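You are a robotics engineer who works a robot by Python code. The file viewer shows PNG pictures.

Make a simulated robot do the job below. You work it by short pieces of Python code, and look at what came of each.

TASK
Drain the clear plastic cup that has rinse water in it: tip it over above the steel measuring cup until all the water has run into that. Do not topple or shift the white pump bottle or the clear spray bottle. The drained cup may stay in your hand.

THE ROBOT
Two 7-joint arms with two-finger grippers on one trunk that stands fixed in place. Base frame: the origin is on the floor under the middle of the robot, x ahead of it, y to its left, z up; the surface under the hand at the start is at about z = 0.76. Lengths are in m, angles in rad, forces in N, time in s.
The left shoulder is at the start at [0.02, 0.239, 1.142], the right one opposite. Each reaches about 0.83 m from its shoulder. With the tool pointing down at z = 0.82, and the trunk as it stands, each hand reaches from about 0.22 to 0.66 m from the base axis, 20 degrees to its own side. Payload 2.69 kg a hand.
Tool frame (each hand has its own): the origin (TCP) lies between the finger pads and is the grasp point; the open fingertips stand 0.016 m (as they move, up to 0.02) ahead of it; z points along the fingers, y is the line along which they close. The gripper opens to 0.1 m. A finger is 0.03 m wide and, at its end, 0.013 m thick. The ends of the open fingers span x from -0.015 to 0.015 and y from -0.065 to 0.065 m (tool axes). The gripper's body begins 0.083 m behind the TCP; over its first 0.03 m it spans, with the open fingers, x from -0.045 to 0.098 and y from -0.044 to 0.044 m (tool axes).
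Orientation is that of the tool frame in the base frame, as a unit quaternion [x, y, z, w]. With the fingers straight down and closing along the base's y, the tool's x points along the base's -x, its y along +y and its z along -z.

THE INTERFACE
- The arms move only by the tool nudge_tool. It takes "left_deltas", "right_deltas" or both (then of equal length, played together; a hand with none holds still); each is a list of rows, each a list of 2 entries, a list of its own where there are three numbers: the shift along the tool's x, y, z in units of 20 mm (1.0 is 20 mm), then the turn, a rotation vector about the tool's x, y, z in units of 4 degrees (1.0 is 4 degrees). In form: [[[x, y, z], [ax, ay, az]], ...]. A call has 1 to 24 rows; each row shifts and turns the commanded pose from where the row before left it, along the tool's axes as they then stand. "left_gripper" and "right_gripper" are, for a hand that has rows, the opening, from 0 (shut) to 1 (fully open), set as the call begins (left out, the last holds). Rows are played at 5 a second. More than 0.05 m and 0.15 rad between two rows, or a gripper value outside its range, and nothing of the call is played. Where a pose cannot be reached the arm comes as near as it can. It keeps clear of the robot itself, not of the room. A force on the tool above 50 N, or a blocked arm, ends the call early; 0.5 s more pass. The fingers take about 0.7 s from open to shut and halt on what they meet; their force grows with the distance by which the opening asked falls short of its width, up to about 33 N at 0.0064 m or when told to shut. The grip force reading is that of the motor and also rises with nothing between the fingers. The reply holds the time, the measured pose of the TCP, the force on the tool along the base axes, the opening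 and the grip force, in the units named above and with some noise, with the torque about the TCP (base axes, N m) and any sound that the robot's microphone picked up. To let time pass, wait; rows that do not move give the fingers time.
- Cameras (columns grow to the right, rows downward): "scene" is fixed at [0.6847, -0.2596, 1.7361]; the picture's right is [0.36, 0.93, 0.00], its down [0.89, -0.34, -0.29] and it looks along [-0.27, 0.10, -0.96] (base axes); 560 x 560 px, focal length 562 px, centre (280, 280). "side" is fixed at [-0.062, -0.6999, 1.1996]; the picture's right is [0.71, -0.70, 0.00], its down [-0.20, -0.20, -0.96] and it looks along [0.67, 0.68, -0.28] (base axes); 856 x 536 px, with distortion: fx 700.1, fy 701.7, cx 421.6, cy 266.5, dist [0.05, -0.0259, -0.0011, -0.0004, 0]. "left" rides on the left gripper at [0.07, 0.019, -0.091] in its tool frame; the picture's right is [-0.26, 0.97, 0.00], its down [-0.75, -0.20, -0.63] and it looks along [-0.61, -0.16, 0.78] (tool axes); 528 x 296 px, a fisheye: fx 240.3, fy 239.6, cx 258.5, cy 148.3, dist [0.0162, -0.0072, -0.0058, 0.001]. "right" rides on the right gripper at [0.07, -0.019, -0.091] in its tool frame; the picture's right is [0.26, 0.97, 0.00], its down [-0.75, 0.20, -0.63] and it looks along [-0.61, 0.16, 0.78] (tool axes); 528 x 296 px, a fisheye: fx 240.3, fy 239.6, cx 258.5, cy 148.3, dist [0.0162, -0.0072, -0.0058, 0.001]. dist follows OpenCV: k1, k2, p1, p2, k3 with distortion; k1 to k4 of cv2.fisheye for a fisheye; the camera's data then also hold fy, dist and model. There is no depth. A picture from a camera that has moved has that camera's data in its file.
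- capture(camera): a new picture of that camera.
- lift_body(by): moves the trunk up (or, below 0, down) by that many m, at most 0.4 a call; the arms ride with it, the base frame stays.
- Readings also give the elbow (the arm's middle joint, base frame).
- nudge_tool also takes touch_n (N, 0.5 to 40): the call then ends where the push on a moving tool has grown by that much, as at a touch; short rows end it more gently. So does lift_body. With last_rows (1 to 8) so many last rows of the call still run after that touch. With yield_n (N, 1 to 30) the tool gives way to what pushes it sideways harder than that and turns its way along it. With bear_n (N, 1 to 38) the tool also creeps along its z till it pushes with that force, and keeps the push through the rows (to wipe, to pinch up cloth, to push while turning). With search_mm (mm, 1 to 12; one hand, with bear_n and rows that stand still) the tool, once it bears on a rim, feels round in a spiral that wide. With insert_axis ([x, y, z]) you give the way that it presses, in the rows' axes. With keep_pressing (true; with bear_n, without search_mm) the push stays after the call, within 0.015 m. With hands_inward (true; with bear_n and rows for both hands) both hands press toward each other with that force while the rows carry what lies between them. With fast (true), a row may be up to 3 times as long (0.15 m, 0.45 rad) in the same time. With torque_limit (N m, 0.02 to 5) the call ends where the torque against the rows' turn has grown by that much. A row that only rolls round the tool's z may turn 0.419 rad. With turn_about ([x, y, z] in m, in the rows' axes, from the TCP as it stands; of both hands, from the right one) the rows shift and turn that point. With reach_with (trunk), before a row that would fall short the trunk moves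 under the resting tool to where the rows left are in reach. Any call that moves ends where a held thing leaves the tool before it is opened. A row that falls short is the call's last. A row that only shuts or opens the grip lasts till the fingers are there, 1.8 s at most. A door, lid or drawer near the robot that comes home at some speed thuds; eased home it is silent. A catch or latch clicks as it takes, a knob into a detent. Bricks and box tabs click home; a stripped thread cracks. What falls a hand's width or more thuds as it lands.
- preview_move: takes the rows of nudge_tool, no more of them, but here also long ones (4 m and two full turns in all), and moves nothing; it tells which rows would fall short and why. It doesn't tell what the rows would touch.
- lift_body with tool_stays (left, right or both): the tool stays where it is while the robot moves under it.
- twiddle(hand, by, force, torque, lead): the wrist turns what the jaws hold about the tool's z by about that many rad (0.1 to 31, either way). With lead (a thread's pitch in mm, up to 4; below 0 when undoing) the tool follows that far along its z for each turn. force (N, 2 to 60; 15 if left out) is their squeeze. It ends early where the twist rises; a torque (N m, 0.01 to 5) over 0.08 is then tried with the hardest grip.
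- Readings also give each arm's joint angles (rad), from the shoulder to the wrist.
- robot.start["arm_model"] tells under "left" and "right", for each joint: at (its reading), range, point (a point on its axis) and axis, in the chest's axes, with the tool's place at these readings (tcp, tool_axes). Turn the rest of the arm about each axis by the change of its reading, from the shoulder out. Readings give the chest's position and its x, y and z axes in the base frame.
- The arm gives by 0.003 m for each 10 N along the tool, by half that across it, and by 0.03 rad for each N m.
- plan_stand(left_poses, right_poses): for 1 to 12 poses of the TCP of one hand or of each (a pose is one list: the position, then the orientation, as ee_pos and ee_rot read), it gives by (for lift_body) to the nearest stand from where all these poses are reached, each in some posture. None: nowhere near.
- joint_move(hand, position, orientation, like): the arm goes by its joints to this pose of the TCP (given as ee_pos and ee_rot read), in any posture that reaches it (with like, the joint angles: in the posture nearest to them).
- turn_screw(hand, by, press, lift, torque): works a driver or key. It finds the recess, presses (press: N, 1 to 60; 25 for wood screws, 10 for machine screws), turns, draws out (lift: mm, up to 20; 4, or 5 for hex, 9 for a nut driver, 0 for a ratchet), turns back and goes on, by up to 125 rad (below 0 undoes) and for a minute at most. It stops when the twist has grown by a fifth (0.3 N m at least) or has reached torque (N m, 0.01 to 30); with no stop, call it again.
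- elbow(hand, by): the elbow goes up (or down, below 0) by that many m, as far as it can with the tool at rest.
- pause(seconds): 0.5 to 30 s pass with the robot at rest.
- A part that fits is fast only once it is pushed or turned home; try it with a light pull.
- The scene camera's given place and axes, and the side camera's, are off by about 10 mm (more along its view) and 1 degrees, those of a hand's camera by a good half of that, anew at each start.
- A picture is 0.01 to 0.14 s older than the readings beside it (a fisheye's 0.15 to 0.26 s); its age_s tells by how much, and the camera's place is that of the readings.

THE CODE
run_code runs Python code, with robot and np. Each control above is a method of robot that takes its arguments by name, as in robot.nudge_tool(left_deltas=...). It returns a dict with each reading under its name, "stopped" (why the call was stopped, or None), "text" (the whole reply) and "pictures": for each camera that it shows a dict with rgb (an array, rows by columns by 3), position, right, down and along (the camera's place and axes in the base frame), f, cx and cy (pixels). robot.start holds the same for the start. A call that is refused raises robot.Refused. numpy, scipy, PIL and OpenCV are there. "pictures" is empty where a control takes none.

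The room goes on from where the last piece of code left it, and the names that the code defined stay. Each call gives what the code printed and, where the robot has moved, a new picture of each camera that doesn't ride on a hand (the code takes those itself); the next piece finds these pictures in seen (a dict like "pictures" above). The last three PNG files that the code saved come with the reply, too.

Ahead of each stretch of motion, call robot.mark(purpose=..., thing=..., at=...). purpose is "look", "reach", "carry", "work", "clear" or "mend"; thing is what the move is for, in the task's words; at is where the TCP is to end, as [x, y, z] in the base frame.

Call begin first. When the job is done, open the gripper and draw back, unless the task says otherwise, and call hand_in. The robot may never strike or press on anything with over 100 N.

Request:
begin()

```text
The code runs in /workdir/runs/start0.
time: 0.0
left_ee_pos: [0.4276, 0.0524, 1.0929]
left_ee_rot: [-0.001, 1.0, 0.001, 0.0]
left_ft_force: [-0.2, -0.3, -0.2]
left_torque: [-0.01, 0.0, -0.02]
left_gripper_width: 0.1002
left_grasp_force: 0.0
left_joint angles: [2.728, -0.086, 0.51, 1.677, -0.159, -1.052, 0.579]
left_elbow: [0.1726, 0.1979, 1.4247]
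right_ee_pos: [0.4612, -0.3768, 1.1698]
right_ee_rot: [0.0, 1.0, 0.001, -0.001]
right_ft_force: [-0.1, 0.0, -0.2]
right_torque: [-0.02, -0.01, 0.0]
right_gripper_width: 0.0999
right_grasp_force: 0.1
right_joint angles: [2.808, 0.192, -0.206, 1.459, -0.108, -1.3, -0.232]
right_elbow: [0.1516, -0.3078, 1.4289]
trunk travel left (down, up): [-0.368, 0.322]
chest position: [0.0207, -0.0, 1.1416]
chest axes: [[0.9999, -0.0002, -0.0173], [0.0002, 1.0, 0.0], [0.0173, 0.0, 0.9999]]
at 0 s; pictures: scene, side
```

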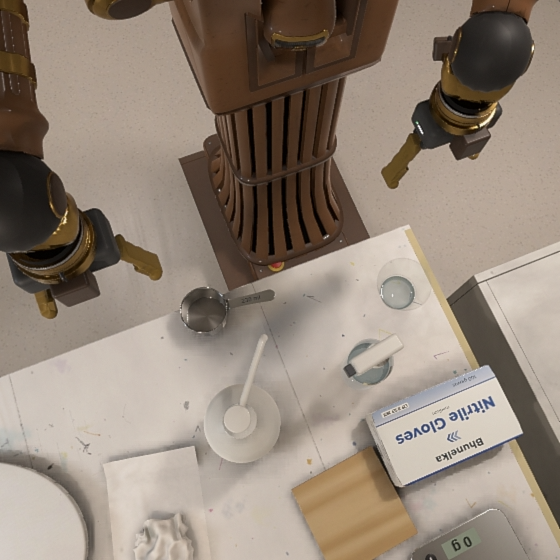

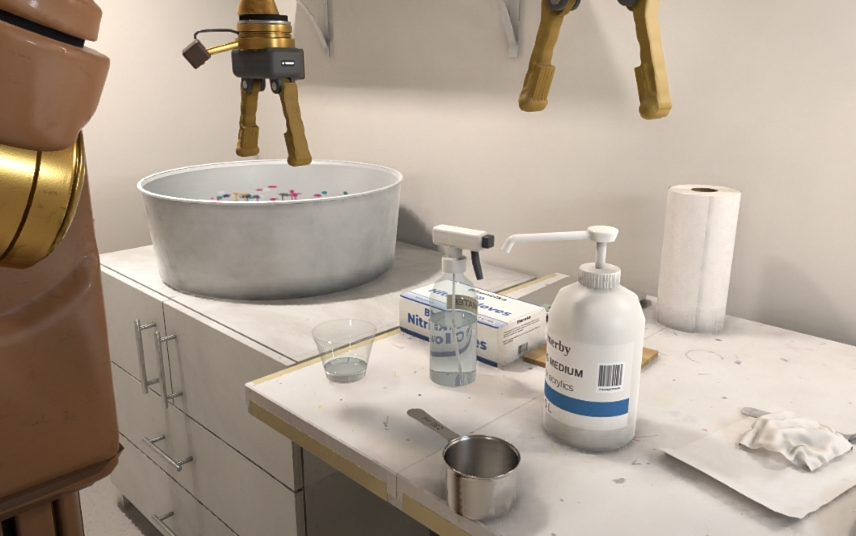

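```python
from PIL import Image
import cv2
print(robot.start.keys())
print(robot.start['arm_model'])
pics=robot.start['pictures']
for k,v in pics.items():
    print(k,{a:b for a,b in v.items() if a!='rgb'})
def crop(p,box,s,name):
    im=Image.fromarray(np.asarray(p['rgb']).astype(np.uint8)).crop(box)
    im=im.resize((im.width*s,im.height*s),Image.LANCZOS); im.save(name)
crop(pics['scene'],(160,220,460,480),4,'a.png')
crop(pics['side'],(280,200,680,536),3,'b.png')
r=robot.capture(camera='left')
print(r['text'])
pl0=r['pictures']['left']
crop(pl0,(0,0,528,296),2,'c.png')
```

```text
dict_keys(['stopped', 'text', 'time', 'left_ee_pos', 'left_ee_rot', 'left_ft_force', 'left_torque', 'left_gripper_width', 'left_grasp_force', 'left_joint angles', 'left_elbow', 'right_ee_pos', 'right_ee_rot', 'right_ft_force', 'right_torque', 'right_gripper_width', 'right_grasp_force', 'right_joint angles', 'right_elbow', 'trunk travel left (down, up)', 'chest position', 'chest axes', 'pictures', 'arm_model'])
{'left': {'at': [2.72725, -0.0857, 0.50981, 1.67709, -0.15952, -1.05208, 0.57927], 'range': [[-1.15192, 2.96706], [-0.40143, 2.56563], [-2.56563, 2.56563], [0.03491, 2.51327], [-2.86234, 2.86234], [-2.00713, 2.00713], [-3.00197, 3.00197]], 'point': [[0.0003, 0.1698, 0.0004], [0.0003, 0.2389, 0.0004], [0.0376, 0.2306, 0.0893], [0.1479, 0.1969, 0.2855], [0.2325, 0.1477, 0.2665], [0.3829, 0.0516, 0.171], [0.3848, 0.0518, 0.1161]], 'axis': [[0.0, -1.0, 0.0], [-0.9222, 0.0, 0.3868], [-0.3854, 0.0856, -0.9188], [0.4789, 0.8696, -0.1198], [-0.7434, 0.4744, 0.4715], [-0.547, -0.8369, -0.0204], [-0.0343, -0.0019, 0.9994]], 'slides': [False, False, False, False, False, False, False], 'tcp': [0.3899, 0.052, -0.0338], 'tool_axes': [[-0.9994, 0.0, -0.0343], [-0.0001, 1.0, 0.0019], [0.0343, 0.0019,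 -0.9994]]}, 'right': {'at': [2.80754, 0.19216, -0.2063, 1.4591, -0.10734, -1.30044, -0.23213], 'range': [[-1.15192, 2.96706], [-0.40143, 2.56563], [-2.56563, 2.56563], [0.03491, 2.51327], [-2.86234, 2.86234], [-2.00713, 2.00713], [-3.00197, 3.00197]], 'point': [[0.0003, -0.1697, 0.0004], [0.0003, -0.2388, 0.0004], [0.0299, -0.2572, 0.0907], [0.126, -0.3063, 0.2911], [0.2221, -0.3323, 0.2971], [0.4136, -0.377, 0.2494], [0.4154, -0.3769, 0.1944]], 'axis': [[0.0, -1.0, 0.0], [0.9503, 0.0, -0.3115], [0.3058, -0.1909, 0.9328], [0.253, 0.9608, 0.1137], [0.9463, -0.2212, -0.236], [-0.2299, -0.9732, -0.0097], [0.0336, 0.002, -0.9994]], 'slides': [False, False, False, False, False, False, False], 'tcp': [0.4205, -0.3766, 0.0445], 'tool_axes': [[-0.9994, 0.0, -0.0336], [0.0, 1.0, 0.002], [0.0336, 0.002, -0.9994]]}}
scene {'position': array([ 0.6847, -0.2596,  1.7361]), 'right': array([0.3591, 0.9333, 0.    ]), 'down': array([ 0.8929, -0.3435, -0.2909]), 'along': array([-0.2715,  0.1045, -0.9568]), 'f': 561.8, 'cx': 280.0, 'cy': 280.0, 'age_s': 0.109}
right {'position': array([ 0.3915, -0.3964,  1.2628]), 'right': array([-0.2578,  0.9662,  0.0019]), 'down': array([0.7511, 0.1993, 0.6294]), 'along': array([ 0.6078,  0.1637, -0.7771]), 'f': 240.3, 'cx': 258.5, 'cy': 148.3, 'fy': 239.6, 'dist': array([ 0.0162, -0.0072, -0.0058,  0.001 ]), 'model': 'fisheye', 'age_s': 0.184}
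left {'position': array([0.3581, 0.069 , 1.1853]), 'right': array([0.2575, 0.9663, 0.0024]), 'down': array([ 0.7506, -0.2016,  0.6292]), 'along': array([ 0.6085, -0.1602, -0.7772]), 'f': 240.3, 'cx': 258.5, 'cy': 148.3, 'fy': 239.6, 'dist': array([ 0.0162, -0.0072, -0.0058,  0.001 ]), 'model': 'fisheye', 'age_s': 0.189}
side {'position': array([-0.062 , -0.6999,  1.1996]), 'right': array([ 0.712 , -0.7022,  0.    ]), 'down': array([-0.1998, -0.2026, -0.9587]), 'along': array([ 0.6732,  0.6825, -0.2845]), 'f': 700.1, 'cx': 421.6, 'cy': 266.5, 'fy': 701.7, 'dist': array([ 0.05  , -0.0259, -0.0011, -0.0004,  0.    ]), 'model': 'radial', 'age_s': 0.088}
taken
at 0 s; pictures: a.png, b.png, c.png
```

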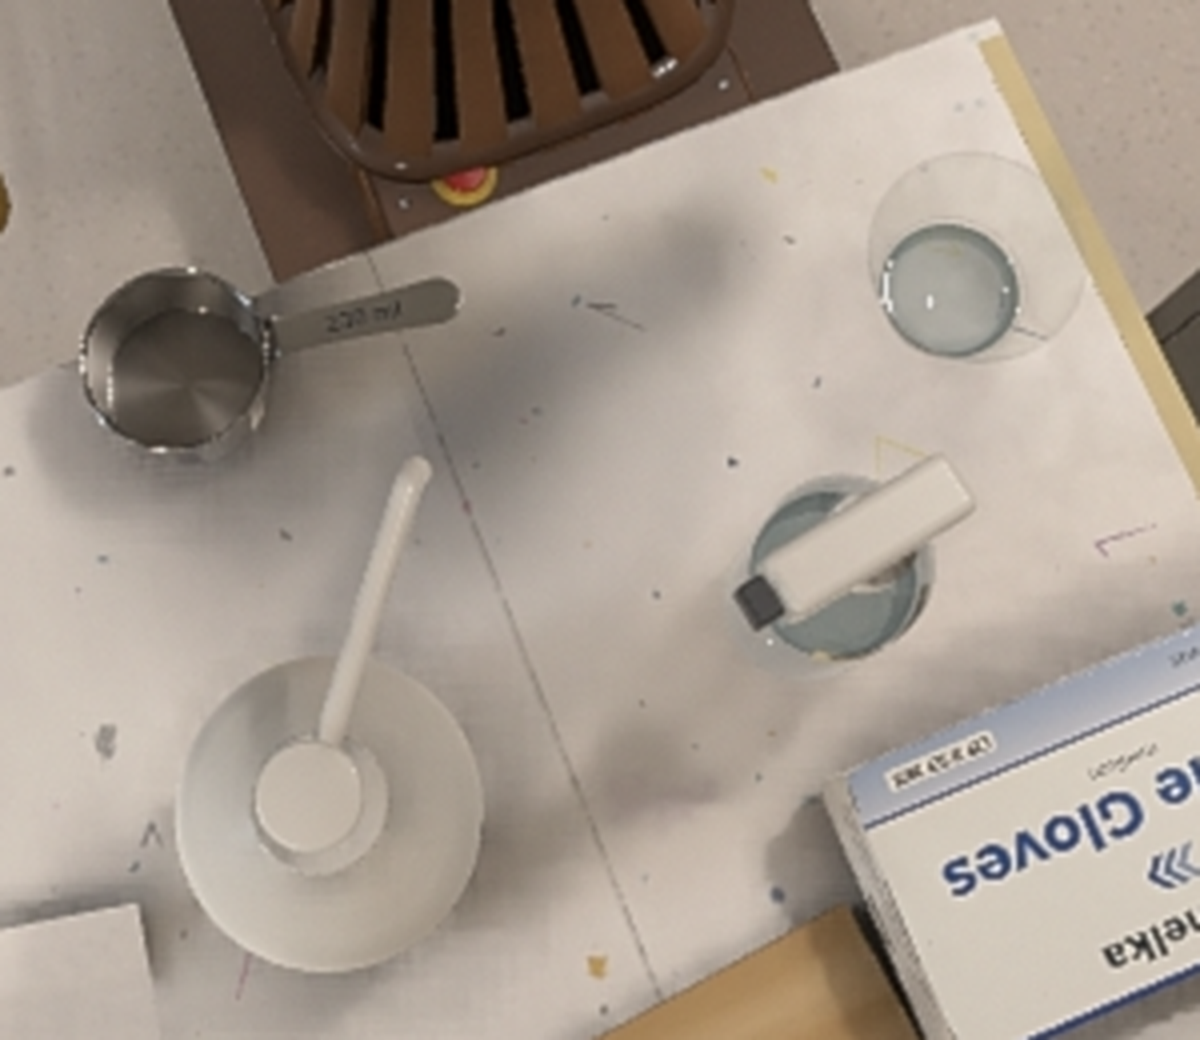

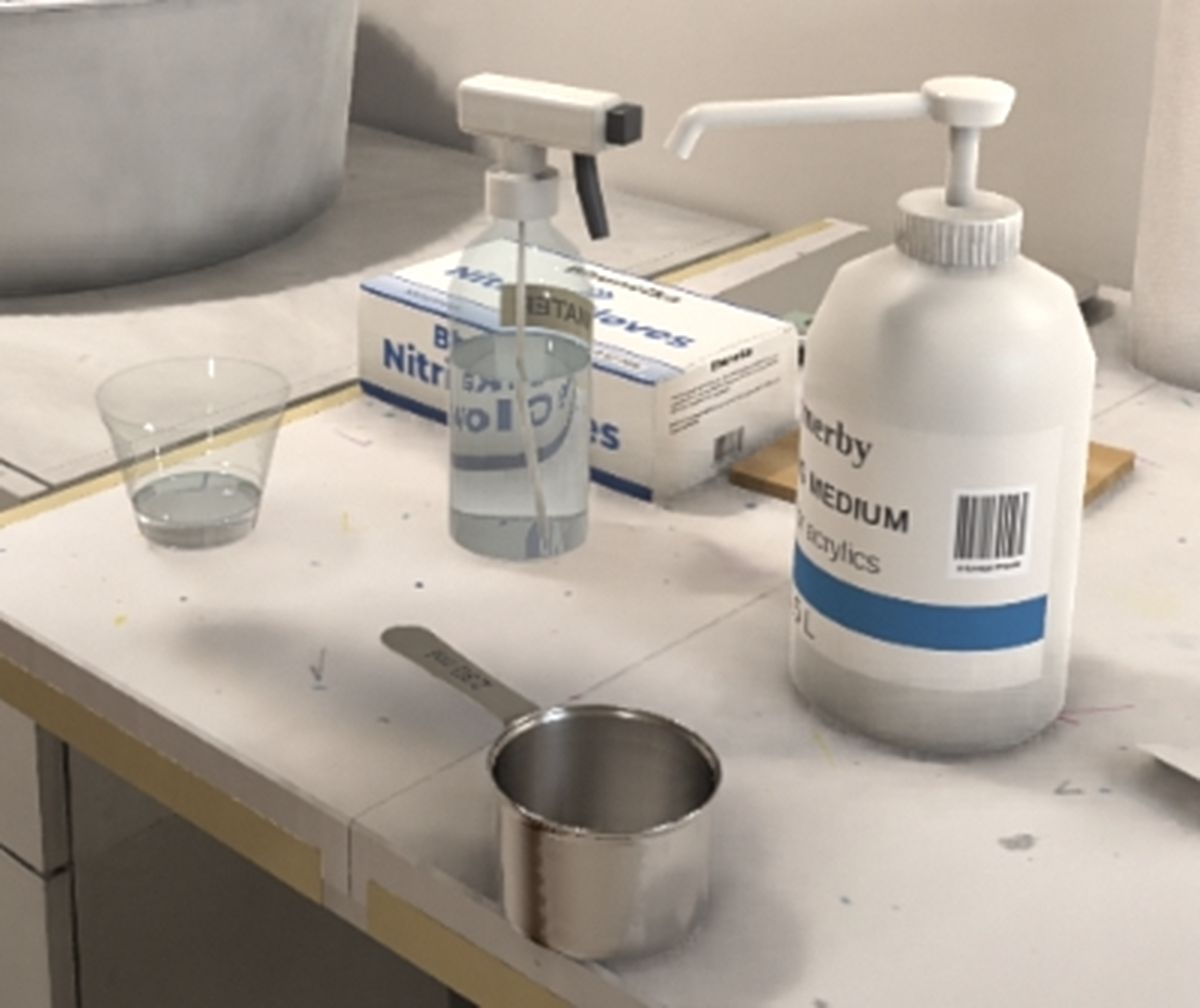

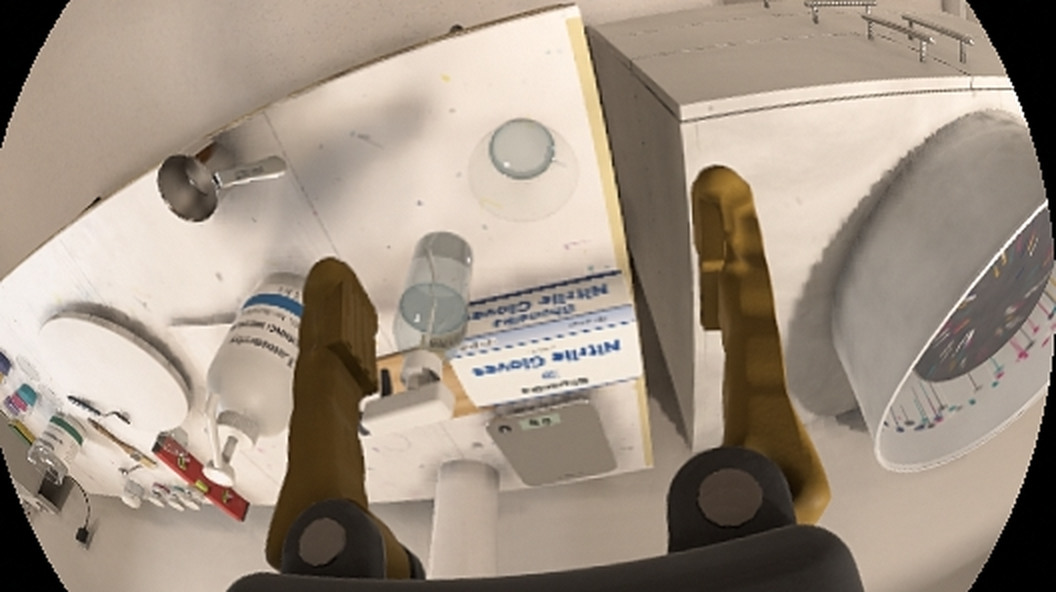

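```python
pr0=robot.capture(camera='right')['pictures']['right']
crop(pr0,(0,0,528,296),2,'a.png')
crop(pl0,(60,0,330,150),5,'b.png')
crop(pics['side'],(300,305,390,395),10,'c.png')
```

```text
at 0 s; pictures: a.png, b.png, c.png
```

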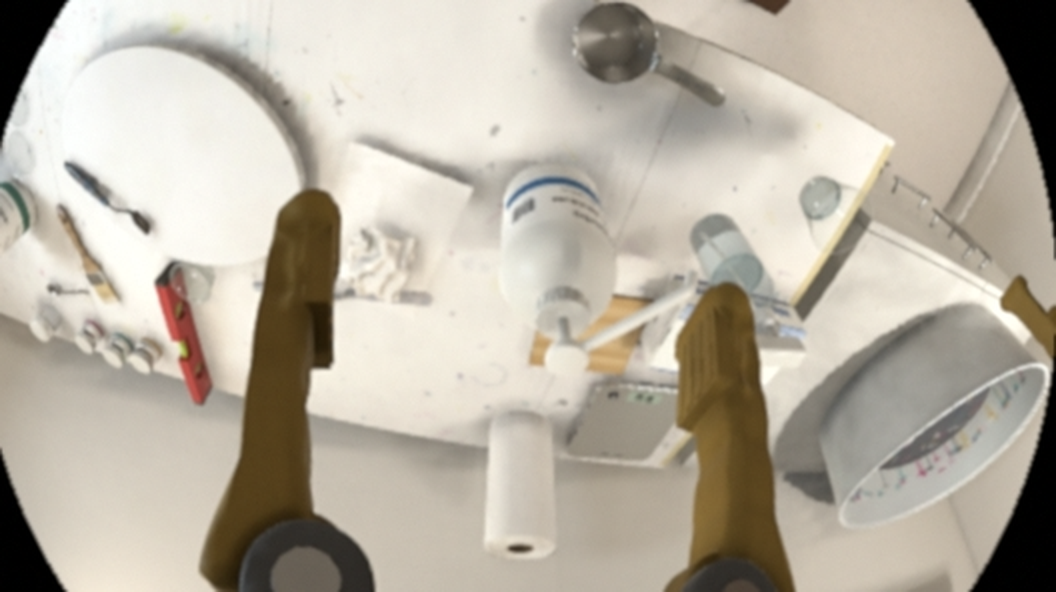

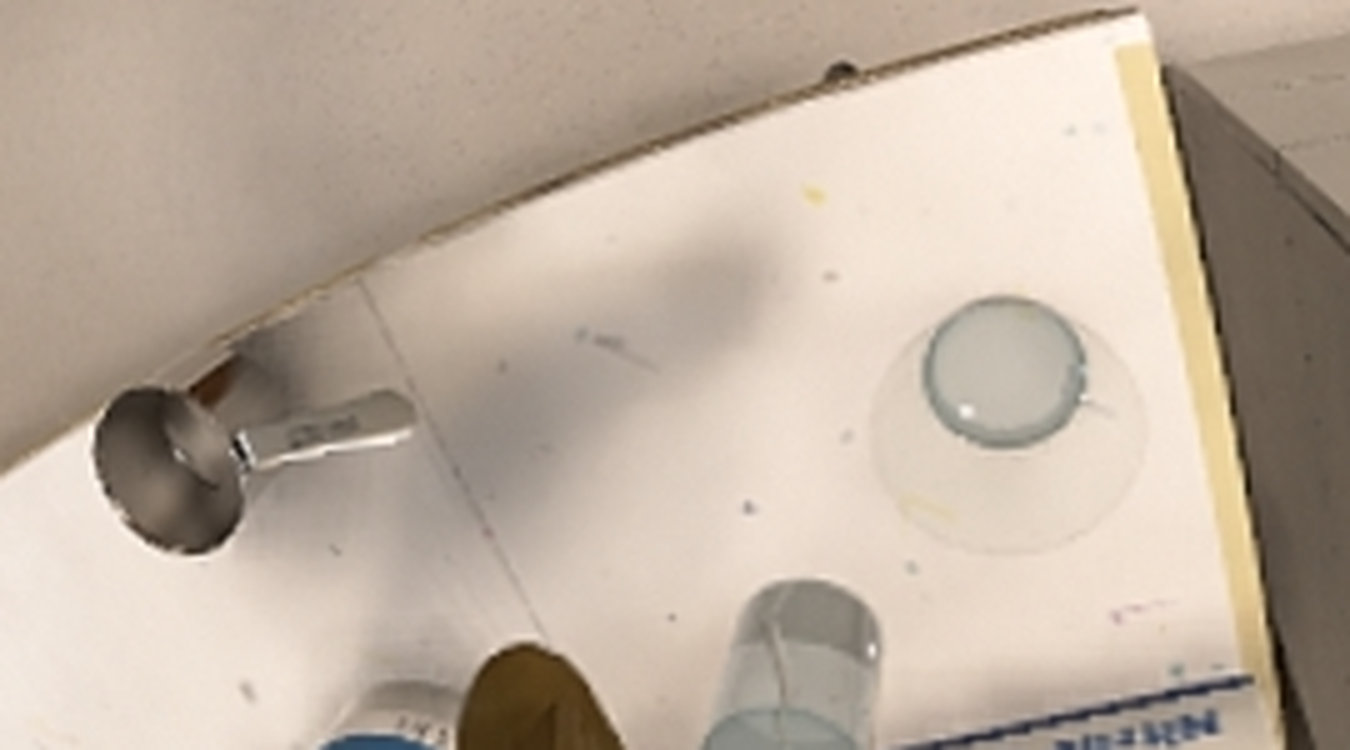

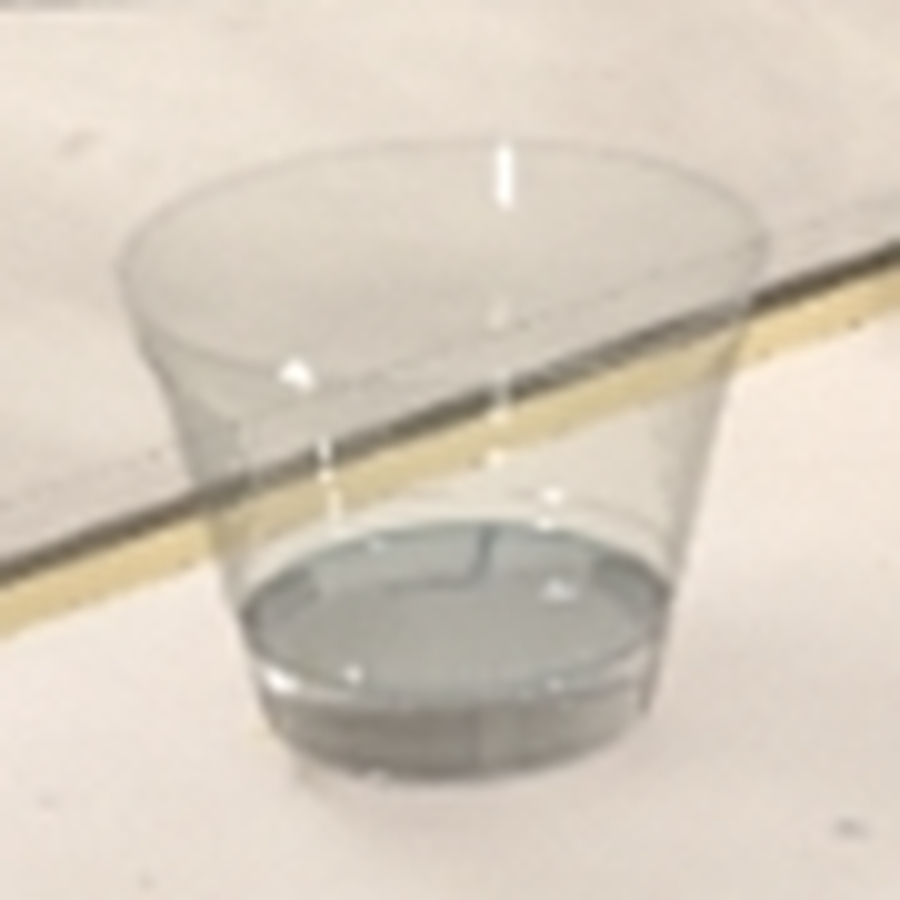

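```python
from scipy.spatial.transform import Rotation as Rot
from scipy.optimize import least_squares
def cam(p,d=np.zeros(6)):
    R=np.array([p['right'],p['down'],p['along']]).T
    u,s,vt=np.linalg.svd(R);R=u@vt
    return np.array(p['position'])+R@d[:3], R@Rot.from_rotvec(d[3:]).as_matrix()
def proj(p,X,d=np.zeros(6)):
    c,R=cam(p,d); Y=(np.atleast_2d(X)-c)@R
    f=p['f'];fy=p.get('fy',f);m=p.get('model')
    if m=='fisheye':
        r=np.hypot(Y[:,0],Y[:,1]);th=np.arctan2(r,Y[:,2]);k=p['dist']
        td=th*(1+k[0]*th**2+k[1]*th**4+k[2]*th**6+k[3]*th**8)
        x=Y[:,0]/r*td;y=Y[:,1]/r*td
    else:
        x=Y[:,0]/Y[:,2];y=Y[:,1]/Y[:,2]
        if m=='radial':
            k1,k2,p1,p2,k3=p['dist'];r2=x*x+y*y;g=1+k1*r2+k2*r2**2+k3*r2**3
            x,y=x*g+2*p1*x*y+p2*(r2+2*x*x),y*g+p1*(r2+2*y*y)+2*p2*x*y
    return np.stack([f*x+p['cx'],fy*y+p['cy']],1)
def onz(p,uv,z,d=np.zeros(6)):
    s=least_squares(lambda a:proj(p,[a[0],a[1],z],d)[0]-uv,[0.5,-0.1]);return np.array([*s.x,z])
C={'scene':pics['scene'],'side':pics['side'],'left':pl0,'right':pr0}
T={'scene':lambda u,v:(160+u/4,220+v/4),'side':lambda u,v:(280+u/3,200+v/3),'left':lambda u,v:(60+u/5,v/5),'right':lambda u,v:(u/2,v/2)}
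F=[(1,dict(scene=(769,175),side=(120,620),left=(814,194),right=(819,126))),
(1,dict(scene=(732,462),side=(419,585),left=(748,508),right=(735,188))),
(1,dict(scene=(995,20),side=(-105,552),left=(1143,14),right=(893,141))),
(1,dict(scene=(656,595),side=(568,593),left=(672,617))),
(1,dict(scene=(789,240),side=(183,599),left=(830,276))),
(1,dict(scene=(105,740),side=(1017,842),left=(247,690),right=(494,130))),
(1,dict(scene=(370,255),side=(352,820),left=(360,280))),
(0,dict(scene=(462,296),side=(390,630),left=(416,408),right=(724,100))),
(0,dict(scene=(308,797),side=(968,85),right=(566,358))),
(1,dict(scene=(138,905),side=(1138,746),right=(474,189))),
]
names=list(C)
def res(x):
    D=x[:24].reshape(4,6);zt=x[24];P=x[25:].reshape(-1,3);r=[]
    for (t,o),X in zip(F,P):
        for k,uv in o.items(): r+=list((proj(C[k],X,D[names.index(k)])[0]-T[k](*uv))/0.6)
        if t:r.append((X[2]-zt)/0.0003)
    for i,k in enumerate(names):
        s=1 if i<2 else .55
        r+=list(D[i,:3]/(np.array([.006,.006,.01])*s))+list(D[i,3:]/(0.011*s))
    r.append((zt-.76)/.004)
    return np.array(r)
x0=np.r_[np.zeros(24),.76,np.concatenate([onz(C['scene'],T['scene'](*o['scene']),.76) for t,o in F])]
s=least_squares(res,x0);D=dict(zip(names,s.x[:24].reshape(4,6)))
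np.set_printoptions(precision=4,suppress=True,linewidth=150)
print(s.cost,D,s.x[24]);print(s.x[25:].reshape(-1,3));print(res(s.x).round(1))
crop(pics['side'],(170,0,700,180),3,'a.png')
crop(pics['scene'],(370,245,440,320),12,'b.png')
crop(pics['side'],(400,400,540,530),8,'c.png')
```

```text
59.64630809845476 {'scene': array([-0.0016,  0.004 ,  0.0024,  0.0016,  0.0067, -0.0043]), 'side': array([ 0.0078, -0.0027,  0.007 , -0.0058, -0.0027,  0.0154]), 'left': array([ 0.0014, -0.0002, -0.0092, -0.0006, -0.0018,  0.0029]), 'right': array([ 0.0003, -0.0025,  0.0026,  0.0073, -0.0032,  0.    ])} 0.7599022463526234
[[ 0.4306 -0.014   0.76  ]
 [ 0.5461 -0.0828  0.7598]
 [ 0.3974  0.1144  0.76  ]
 [ 0.5876 -0.136   0.7597]
 [ 0.4622 -0.0184  0.7599]
 [ 0.5593 -0.3768  0.7594]
 [ 0.3992 -0.1979  0.7598]
 [ 0.4459 -0.1704  0.8079]
 [ 0.6334 -0.2939  1.0082]
 [ 0.6348 -0.3823  0.7606]]
[ 0.6  0.6 -0.4  0.5 -0.  -0.1 -0.8 -0.4  0.3 -1.  -0.1 -0.4 -1.5 -0.1 -0.1 -0.3  0.2 -0.5  0.2  0.4  0.1  1.4  0.5  0.1  0.3 -0.   0.5 -1.1 -0.7
 -0.2 -2.  -0.1  0.6 -0.8  0.   0.6 -0.2  0.1 -0.  -0.3  0.1 -1.2 -2.6  1.6 -3.6 -0.2  0.2  0.5 -1.1 -1.6 -0.4 -1.4  0.5 -0.7  0.2  0.3 -0.4  0.2
 -0.3  0.1 -0.1 -0.2 -0.6 -0.6  0.5 -0.6  0.3 -0.6  0.4  0.2  0.7  3.3  3.  -0.6  5.6  0.4 -0.5  2.4 -0.3  0.7  0.2  0.1  0.6 -0.4  1.3 -0.5  0.7
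 -0.5 -0.2  1.4  0.4 -0.1 -1.7 -0.1 -0.3  0.5  0.1 -0.8  0.5  1.2 -0.5  0.  -0. ]
at 0 s; pictures: a.png, b.png, c.png
```

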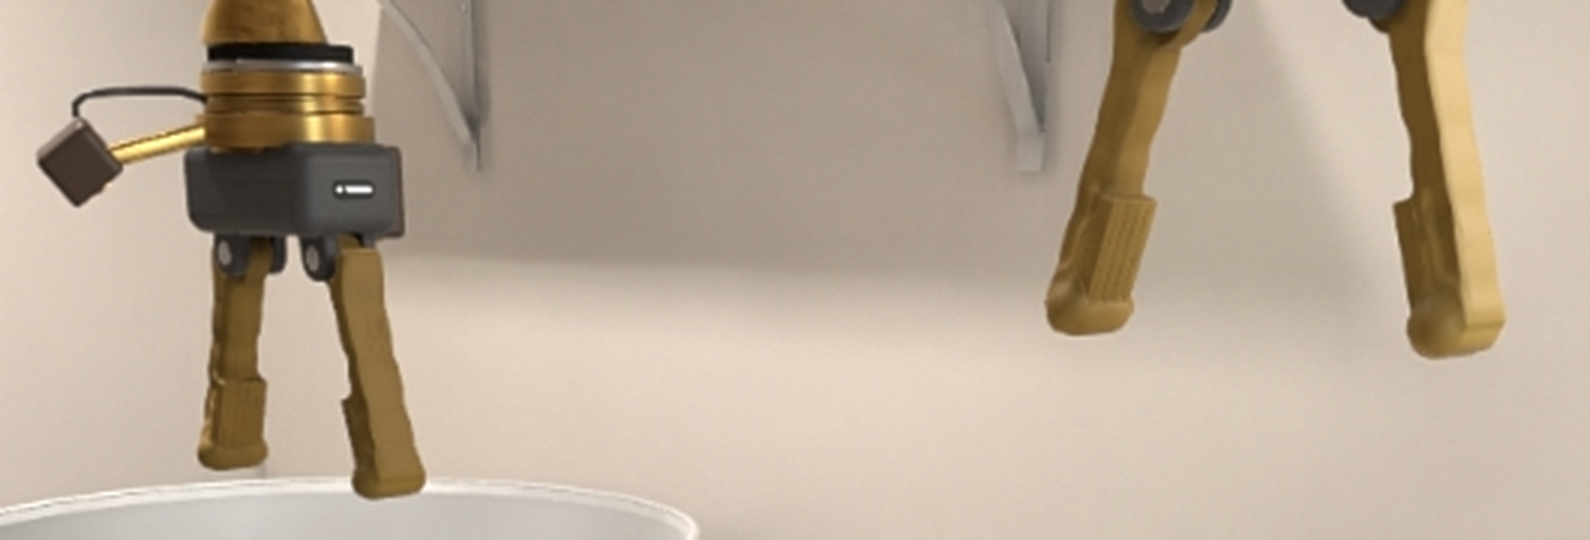

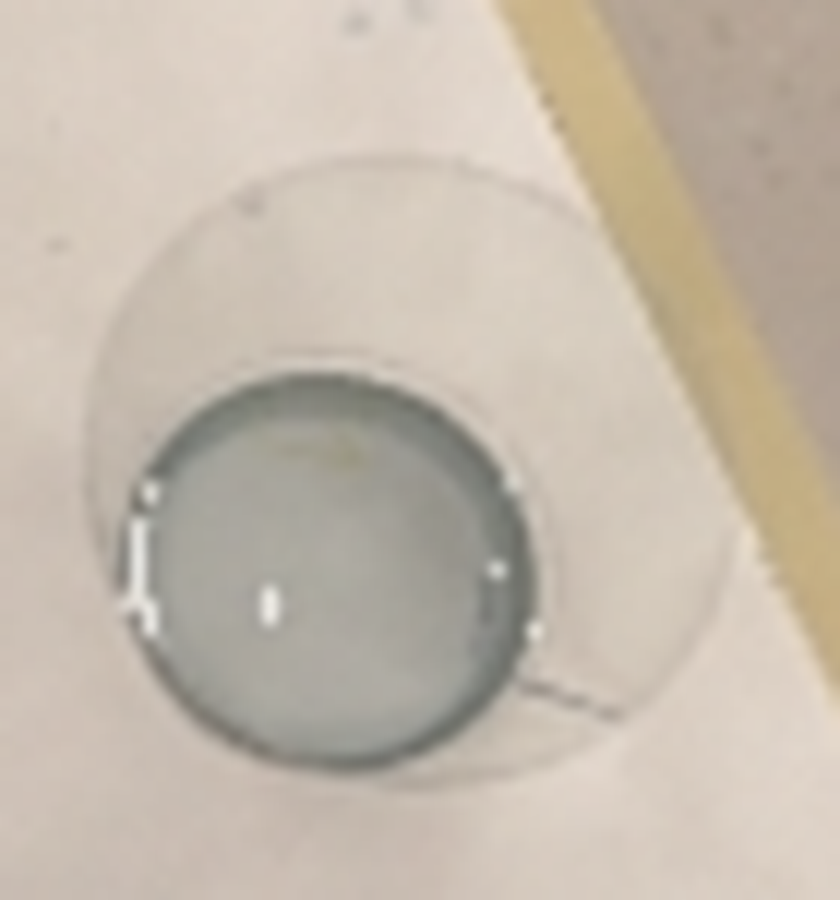

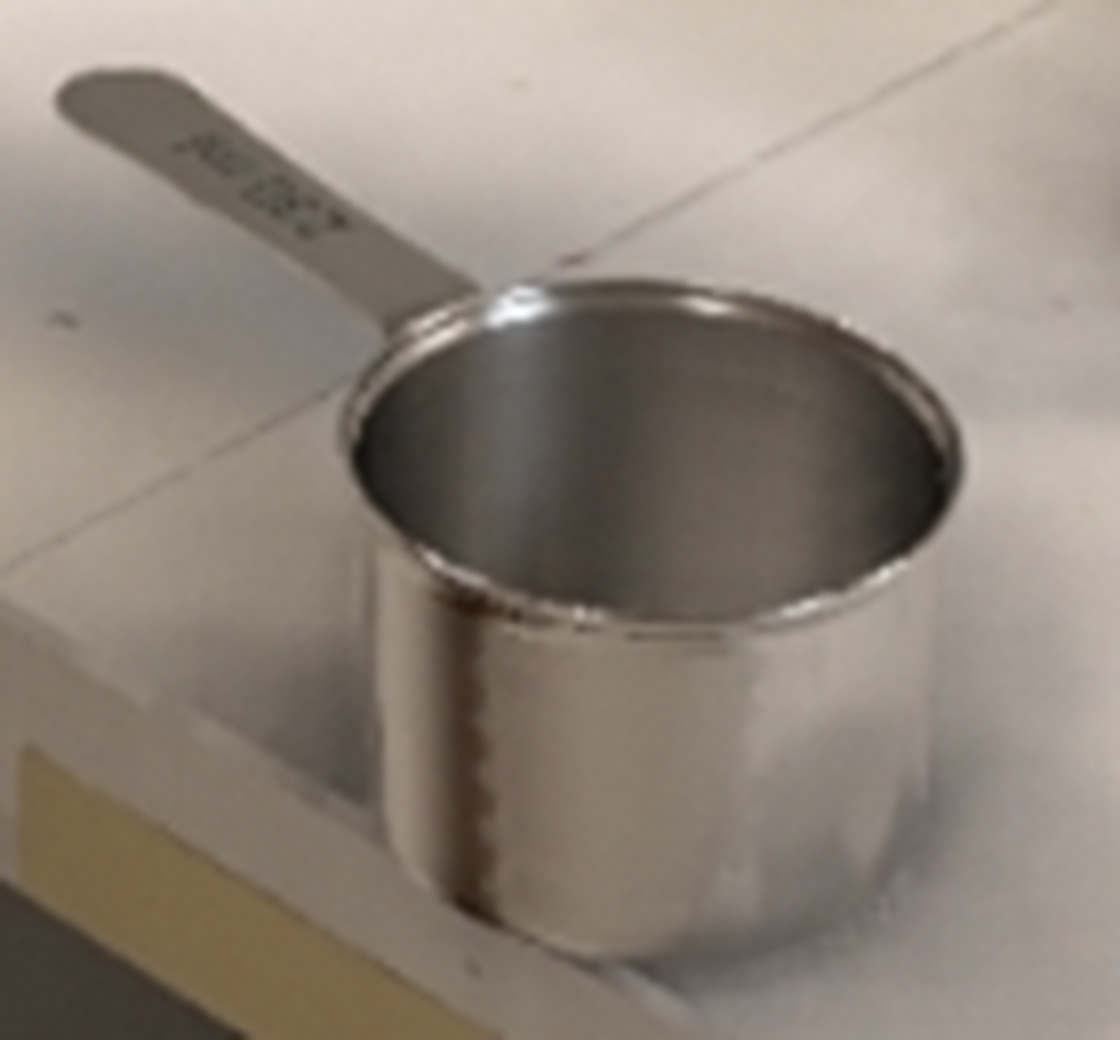

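```python
F=F[:-1]
x0=np.r_[np.zeros(24),.76,np.concatenate([onz(C['scene'],T['scene'](*o['scene']),.76) for t,o in F])]
s=least_squares(res,x0,loss='soft_l1');D=dict(zip(names,s.x[:24].reshape(4,6)))
print(s.cost,D,s.x[24]);print(s.x[25:].reshape(-1,3))
ang=np.linspace(0,2*np.pi,721)
def circ(c): return np.stack([c[0]+c[3]*np.cos(ang),c[1]+c[3]*np.sin(ang),np.full_like(ang,c[2])],1)
def fitc(obs,c0):
    def r(c):
        o=[]
        for k,pts in obs.items():
            uv=proj(C[k],circ(c),D[k]).astype(np.float32)
            o+=[cv2.pointPolygonTest(uv.reshape(-1,1,2),(float(a),float(b)),True) for a,b in pts]
        return np.array(o)
    s=least_squares(r,c0,diff_step=1e-3,x_scale=.01);print(s.x,np.abs(s.fun).max());return s.x
sc=lambda L,x,y,s:[(x+a/s,y+b/s) for a,b in L]
rim=fitc(dict(scene=sc([(85,450),(390,157),(180,240),(590,220),(738,540),(620,715),(430,790)],370,245,12),
 side=sc([(120,275),(770,240),(450,140),(250,178),(680,170),(200,345)],300,305,10),
 left=sc([(870,430),(1148,425),(1010,553),(910,515),(1110,510)],60,0,5)),[.48,.05,.83,.045])
wat=fitc(dict(scene=sc([(120,570),(325,372),(538,580),(335,773)],370,245,12),
 side=sc([(240,620),(672,595),(470,520),(450,705)],300,305,10),
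 left=sc([(922,372),(1087,372),(1005,294),(1005,450)],60,0,5)),[.48,.05,.775,.03])
st=fitc(dict(scene=sc([(80,365),(180,267),(275,350),(175,455),(108,295),(245,425)],160,220,4),
 side=sc([(338,435),(965,465),(630,280),(670,640),(440,580),(880,590),(850,330)],400,400,8),
 left=sc([(94,450),(145,386),(195,555),(245,490)],60,0,5),
 right=sc([(572,42),(660,45),(615,1),(615,85)],0,0,2)),[.43,-.28,.82,.04])
for k,uv in [('side',(345.5,383.3)),('side',(327,377)),('side',(365,375.5)),('side',(480,520.5))]: print(onz(C[k],uv,.76,D[k]))
def tri(o):
    s=least_squares(lambda X:np.concatenate([proj(C[k],X,D[k])[0]-T[k](*uv) for k,uv in o.items()]),[.5,-.1,.9]);return s.x,np.abs(s.fun).max()
print('nozzle',tri(dict(scene=(420,468),side=(678,152))))
print('spray back',tri(dict(scene=(957,480),side=(472,78))))
print('spray front',tri(dict(scene=(748,607),side=(632,108))))
print('spray water',tri(dict(scene=(835,575),side=(520,355))))
print('pump cap',tri(dict(scene=(318,800),side=(960,207))))
for h in ['left','right']:
    p=np.array(robot.start[h+'_ee_pos'])
    for sy in (-1,1):
        X=p+[0,sy*.057,-.016]
        print(h,sy,(proj(C['side'],X,D['side'])-[170,0])*3,proj(C['scene'],X,D['scene']),proj(C[h],X,D[h])*2)
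# neighbouring cabinet
print('cab corner',tri(dict(scene=((477-160)*4,(277-220)*4),left=((340-60)*5,52*5))))
```

```text
6.971919563365758 {'scene': array([-0.0015,  0.0003,  0.0019, -0.0033,  0.006 ,  0.0019]), 'side': array([ 0.0058, -0.0013,  0.0035, -0.0027, -0.0007,  0.0031]), 'left': array([ 0.0007,  0.0004, -0.009 , -0.0024, -0.0009,  0.0017]), 'right': array([ 0.0003, -0.0011,  0.0015,  0.0048, -0.0055, -0.0048])} 0.7592022062137294
[[ 0.4321 -0.0152  0.7592]
 [ 0.548  -0.0838  0.7592]
 [ 0.3987  0.1133  0.7592]
 [ 0.5897 -0.1372  0.7592]
 [ 0.4638 -0.0195  0.7592]
 [ 0.5619 -0.3783  0.7592]
 [ 0.4007 -0.1993  0.7592]
 [ 0.4471 -0.1716  0.8082]
 [ 0.6327 -0.2948  1.0122]]
[0.5145 0.0339 0.8291 0.0455] 0.8086107612748062
[0.5143 0.0335 0.7748 0.0308] 0.3699774739721992
[ 0.43   -0.2945  0.8094  0.0405] 0.9545998055384507
[0.4981 0.0137 0.76  ]
[0.4921 0.0483 0.76  ]
[0.5337 0.0135 0.76  ]
[ 0.4024 -0.3179  0.76  ]
nozzle (array([ 0.5452, -0.2254,  0.9904]), np.float64(1.1078132565871215))
spray back (array([ 0.612 , -0.0546,  0.9788]), np.float64(0.07766522465004755))
spray front (array([ 0.6256, -0.1376,  0.977 ]), np.float64(0.02511163052452048))
spray water (array([ 0.6172, -0.0806,  0.8506]), np.float64(0.3773171130092692))
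pump cap (array([ 0.6321, -0.2948,  0.9648]), np.float64(0.5537555115290616))
left -1 [[388.2648 492.1086]] [[390.4003 180.5954]] [[347.7072 290.9124]]
left 1 [[233.8655 464.3282]] [[469.4165 152.2767]] [[712.5108 209.8301]]
right -1 [[1455.3424  348.9572]] [[ 49.3186 306.2196]] [[315.5912 213.2571]]
right 1 [[1093.5532  328.356 ]] [[152.0874 269.3191]] [[703.9356 299.9005]]
cab corner (array([0.5281, 0.2076, 0.7064]), np.float64(1.6934044663490795))
at 0 s; pictures: none, as the robot has not moved
```

```python
def onx(k,uv,x):
    s=least_squares(lambda a:proj(C[k],[x,a[0],a[1]],D[k])[0]-uv,[-0.1,1.1]);return np.array([x,*s.x])
pR=np.array(robot.start['right_ee_pos']);pL=np.array(robot.start['left_ee_pos'])
for n,uv in dict(padtop=(1136,197),padbot=(1109,298),tip=(1092,330),neck=(1150,100)).items():
    print(n,onx('side',(170+uv[0]/3,uv[1]/3),pR[0])-pR)
for n,uv in dict(padtop=(250,378),padbot=(246,440),box=(80,162),piv=(250,255),piv2=(335,257)).items():
    print(n,onx('side',(170+uv[0]/3,uv[1]/3),pL[0])-pL)
print(proj(C['side'],pl0['position'],D['side']),proj(C['scene'],pl0['position'],D['scene']))
b=tri(dict(scene=((443-160)*4,(48-220)*4),side=((196.5-280)*3,(54-200)*3)));print('stick box',b,b[0]-pL)
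crop(pics['scene'],(360,0,560,200),5,'a.png')
crop(pics['scene'],(0,140,200,340),5,'b.png')
crop(pics['side'],(170,0,340,180),6,'c.png')
```

```text
padtop [0.     0.0443 0.0209]
padbot [ 0.      0.052  -0.0072]
tip [ 0.      0.0575 -0.0165]
neck [0.     0.0412 0.0467]
padtop [0.     0.0388 0.0218]
padbot [ 0.      0.0457 -0.0046]
box [0.     0.1671 0.1079]
piv [0.     0.0316 0.0718]
piv2 [ 0.     -0.03    0.0729]
[[205.7508  68.2133]] [[441.6669  65.8913]]
stick box (array([0.3481, 0.0704, 1.2014]), np.float64(1.2342207513204357)) [-0.0795  0.018   0.1085]
at 0 s; pictures: a.png, b.png, c.png
```

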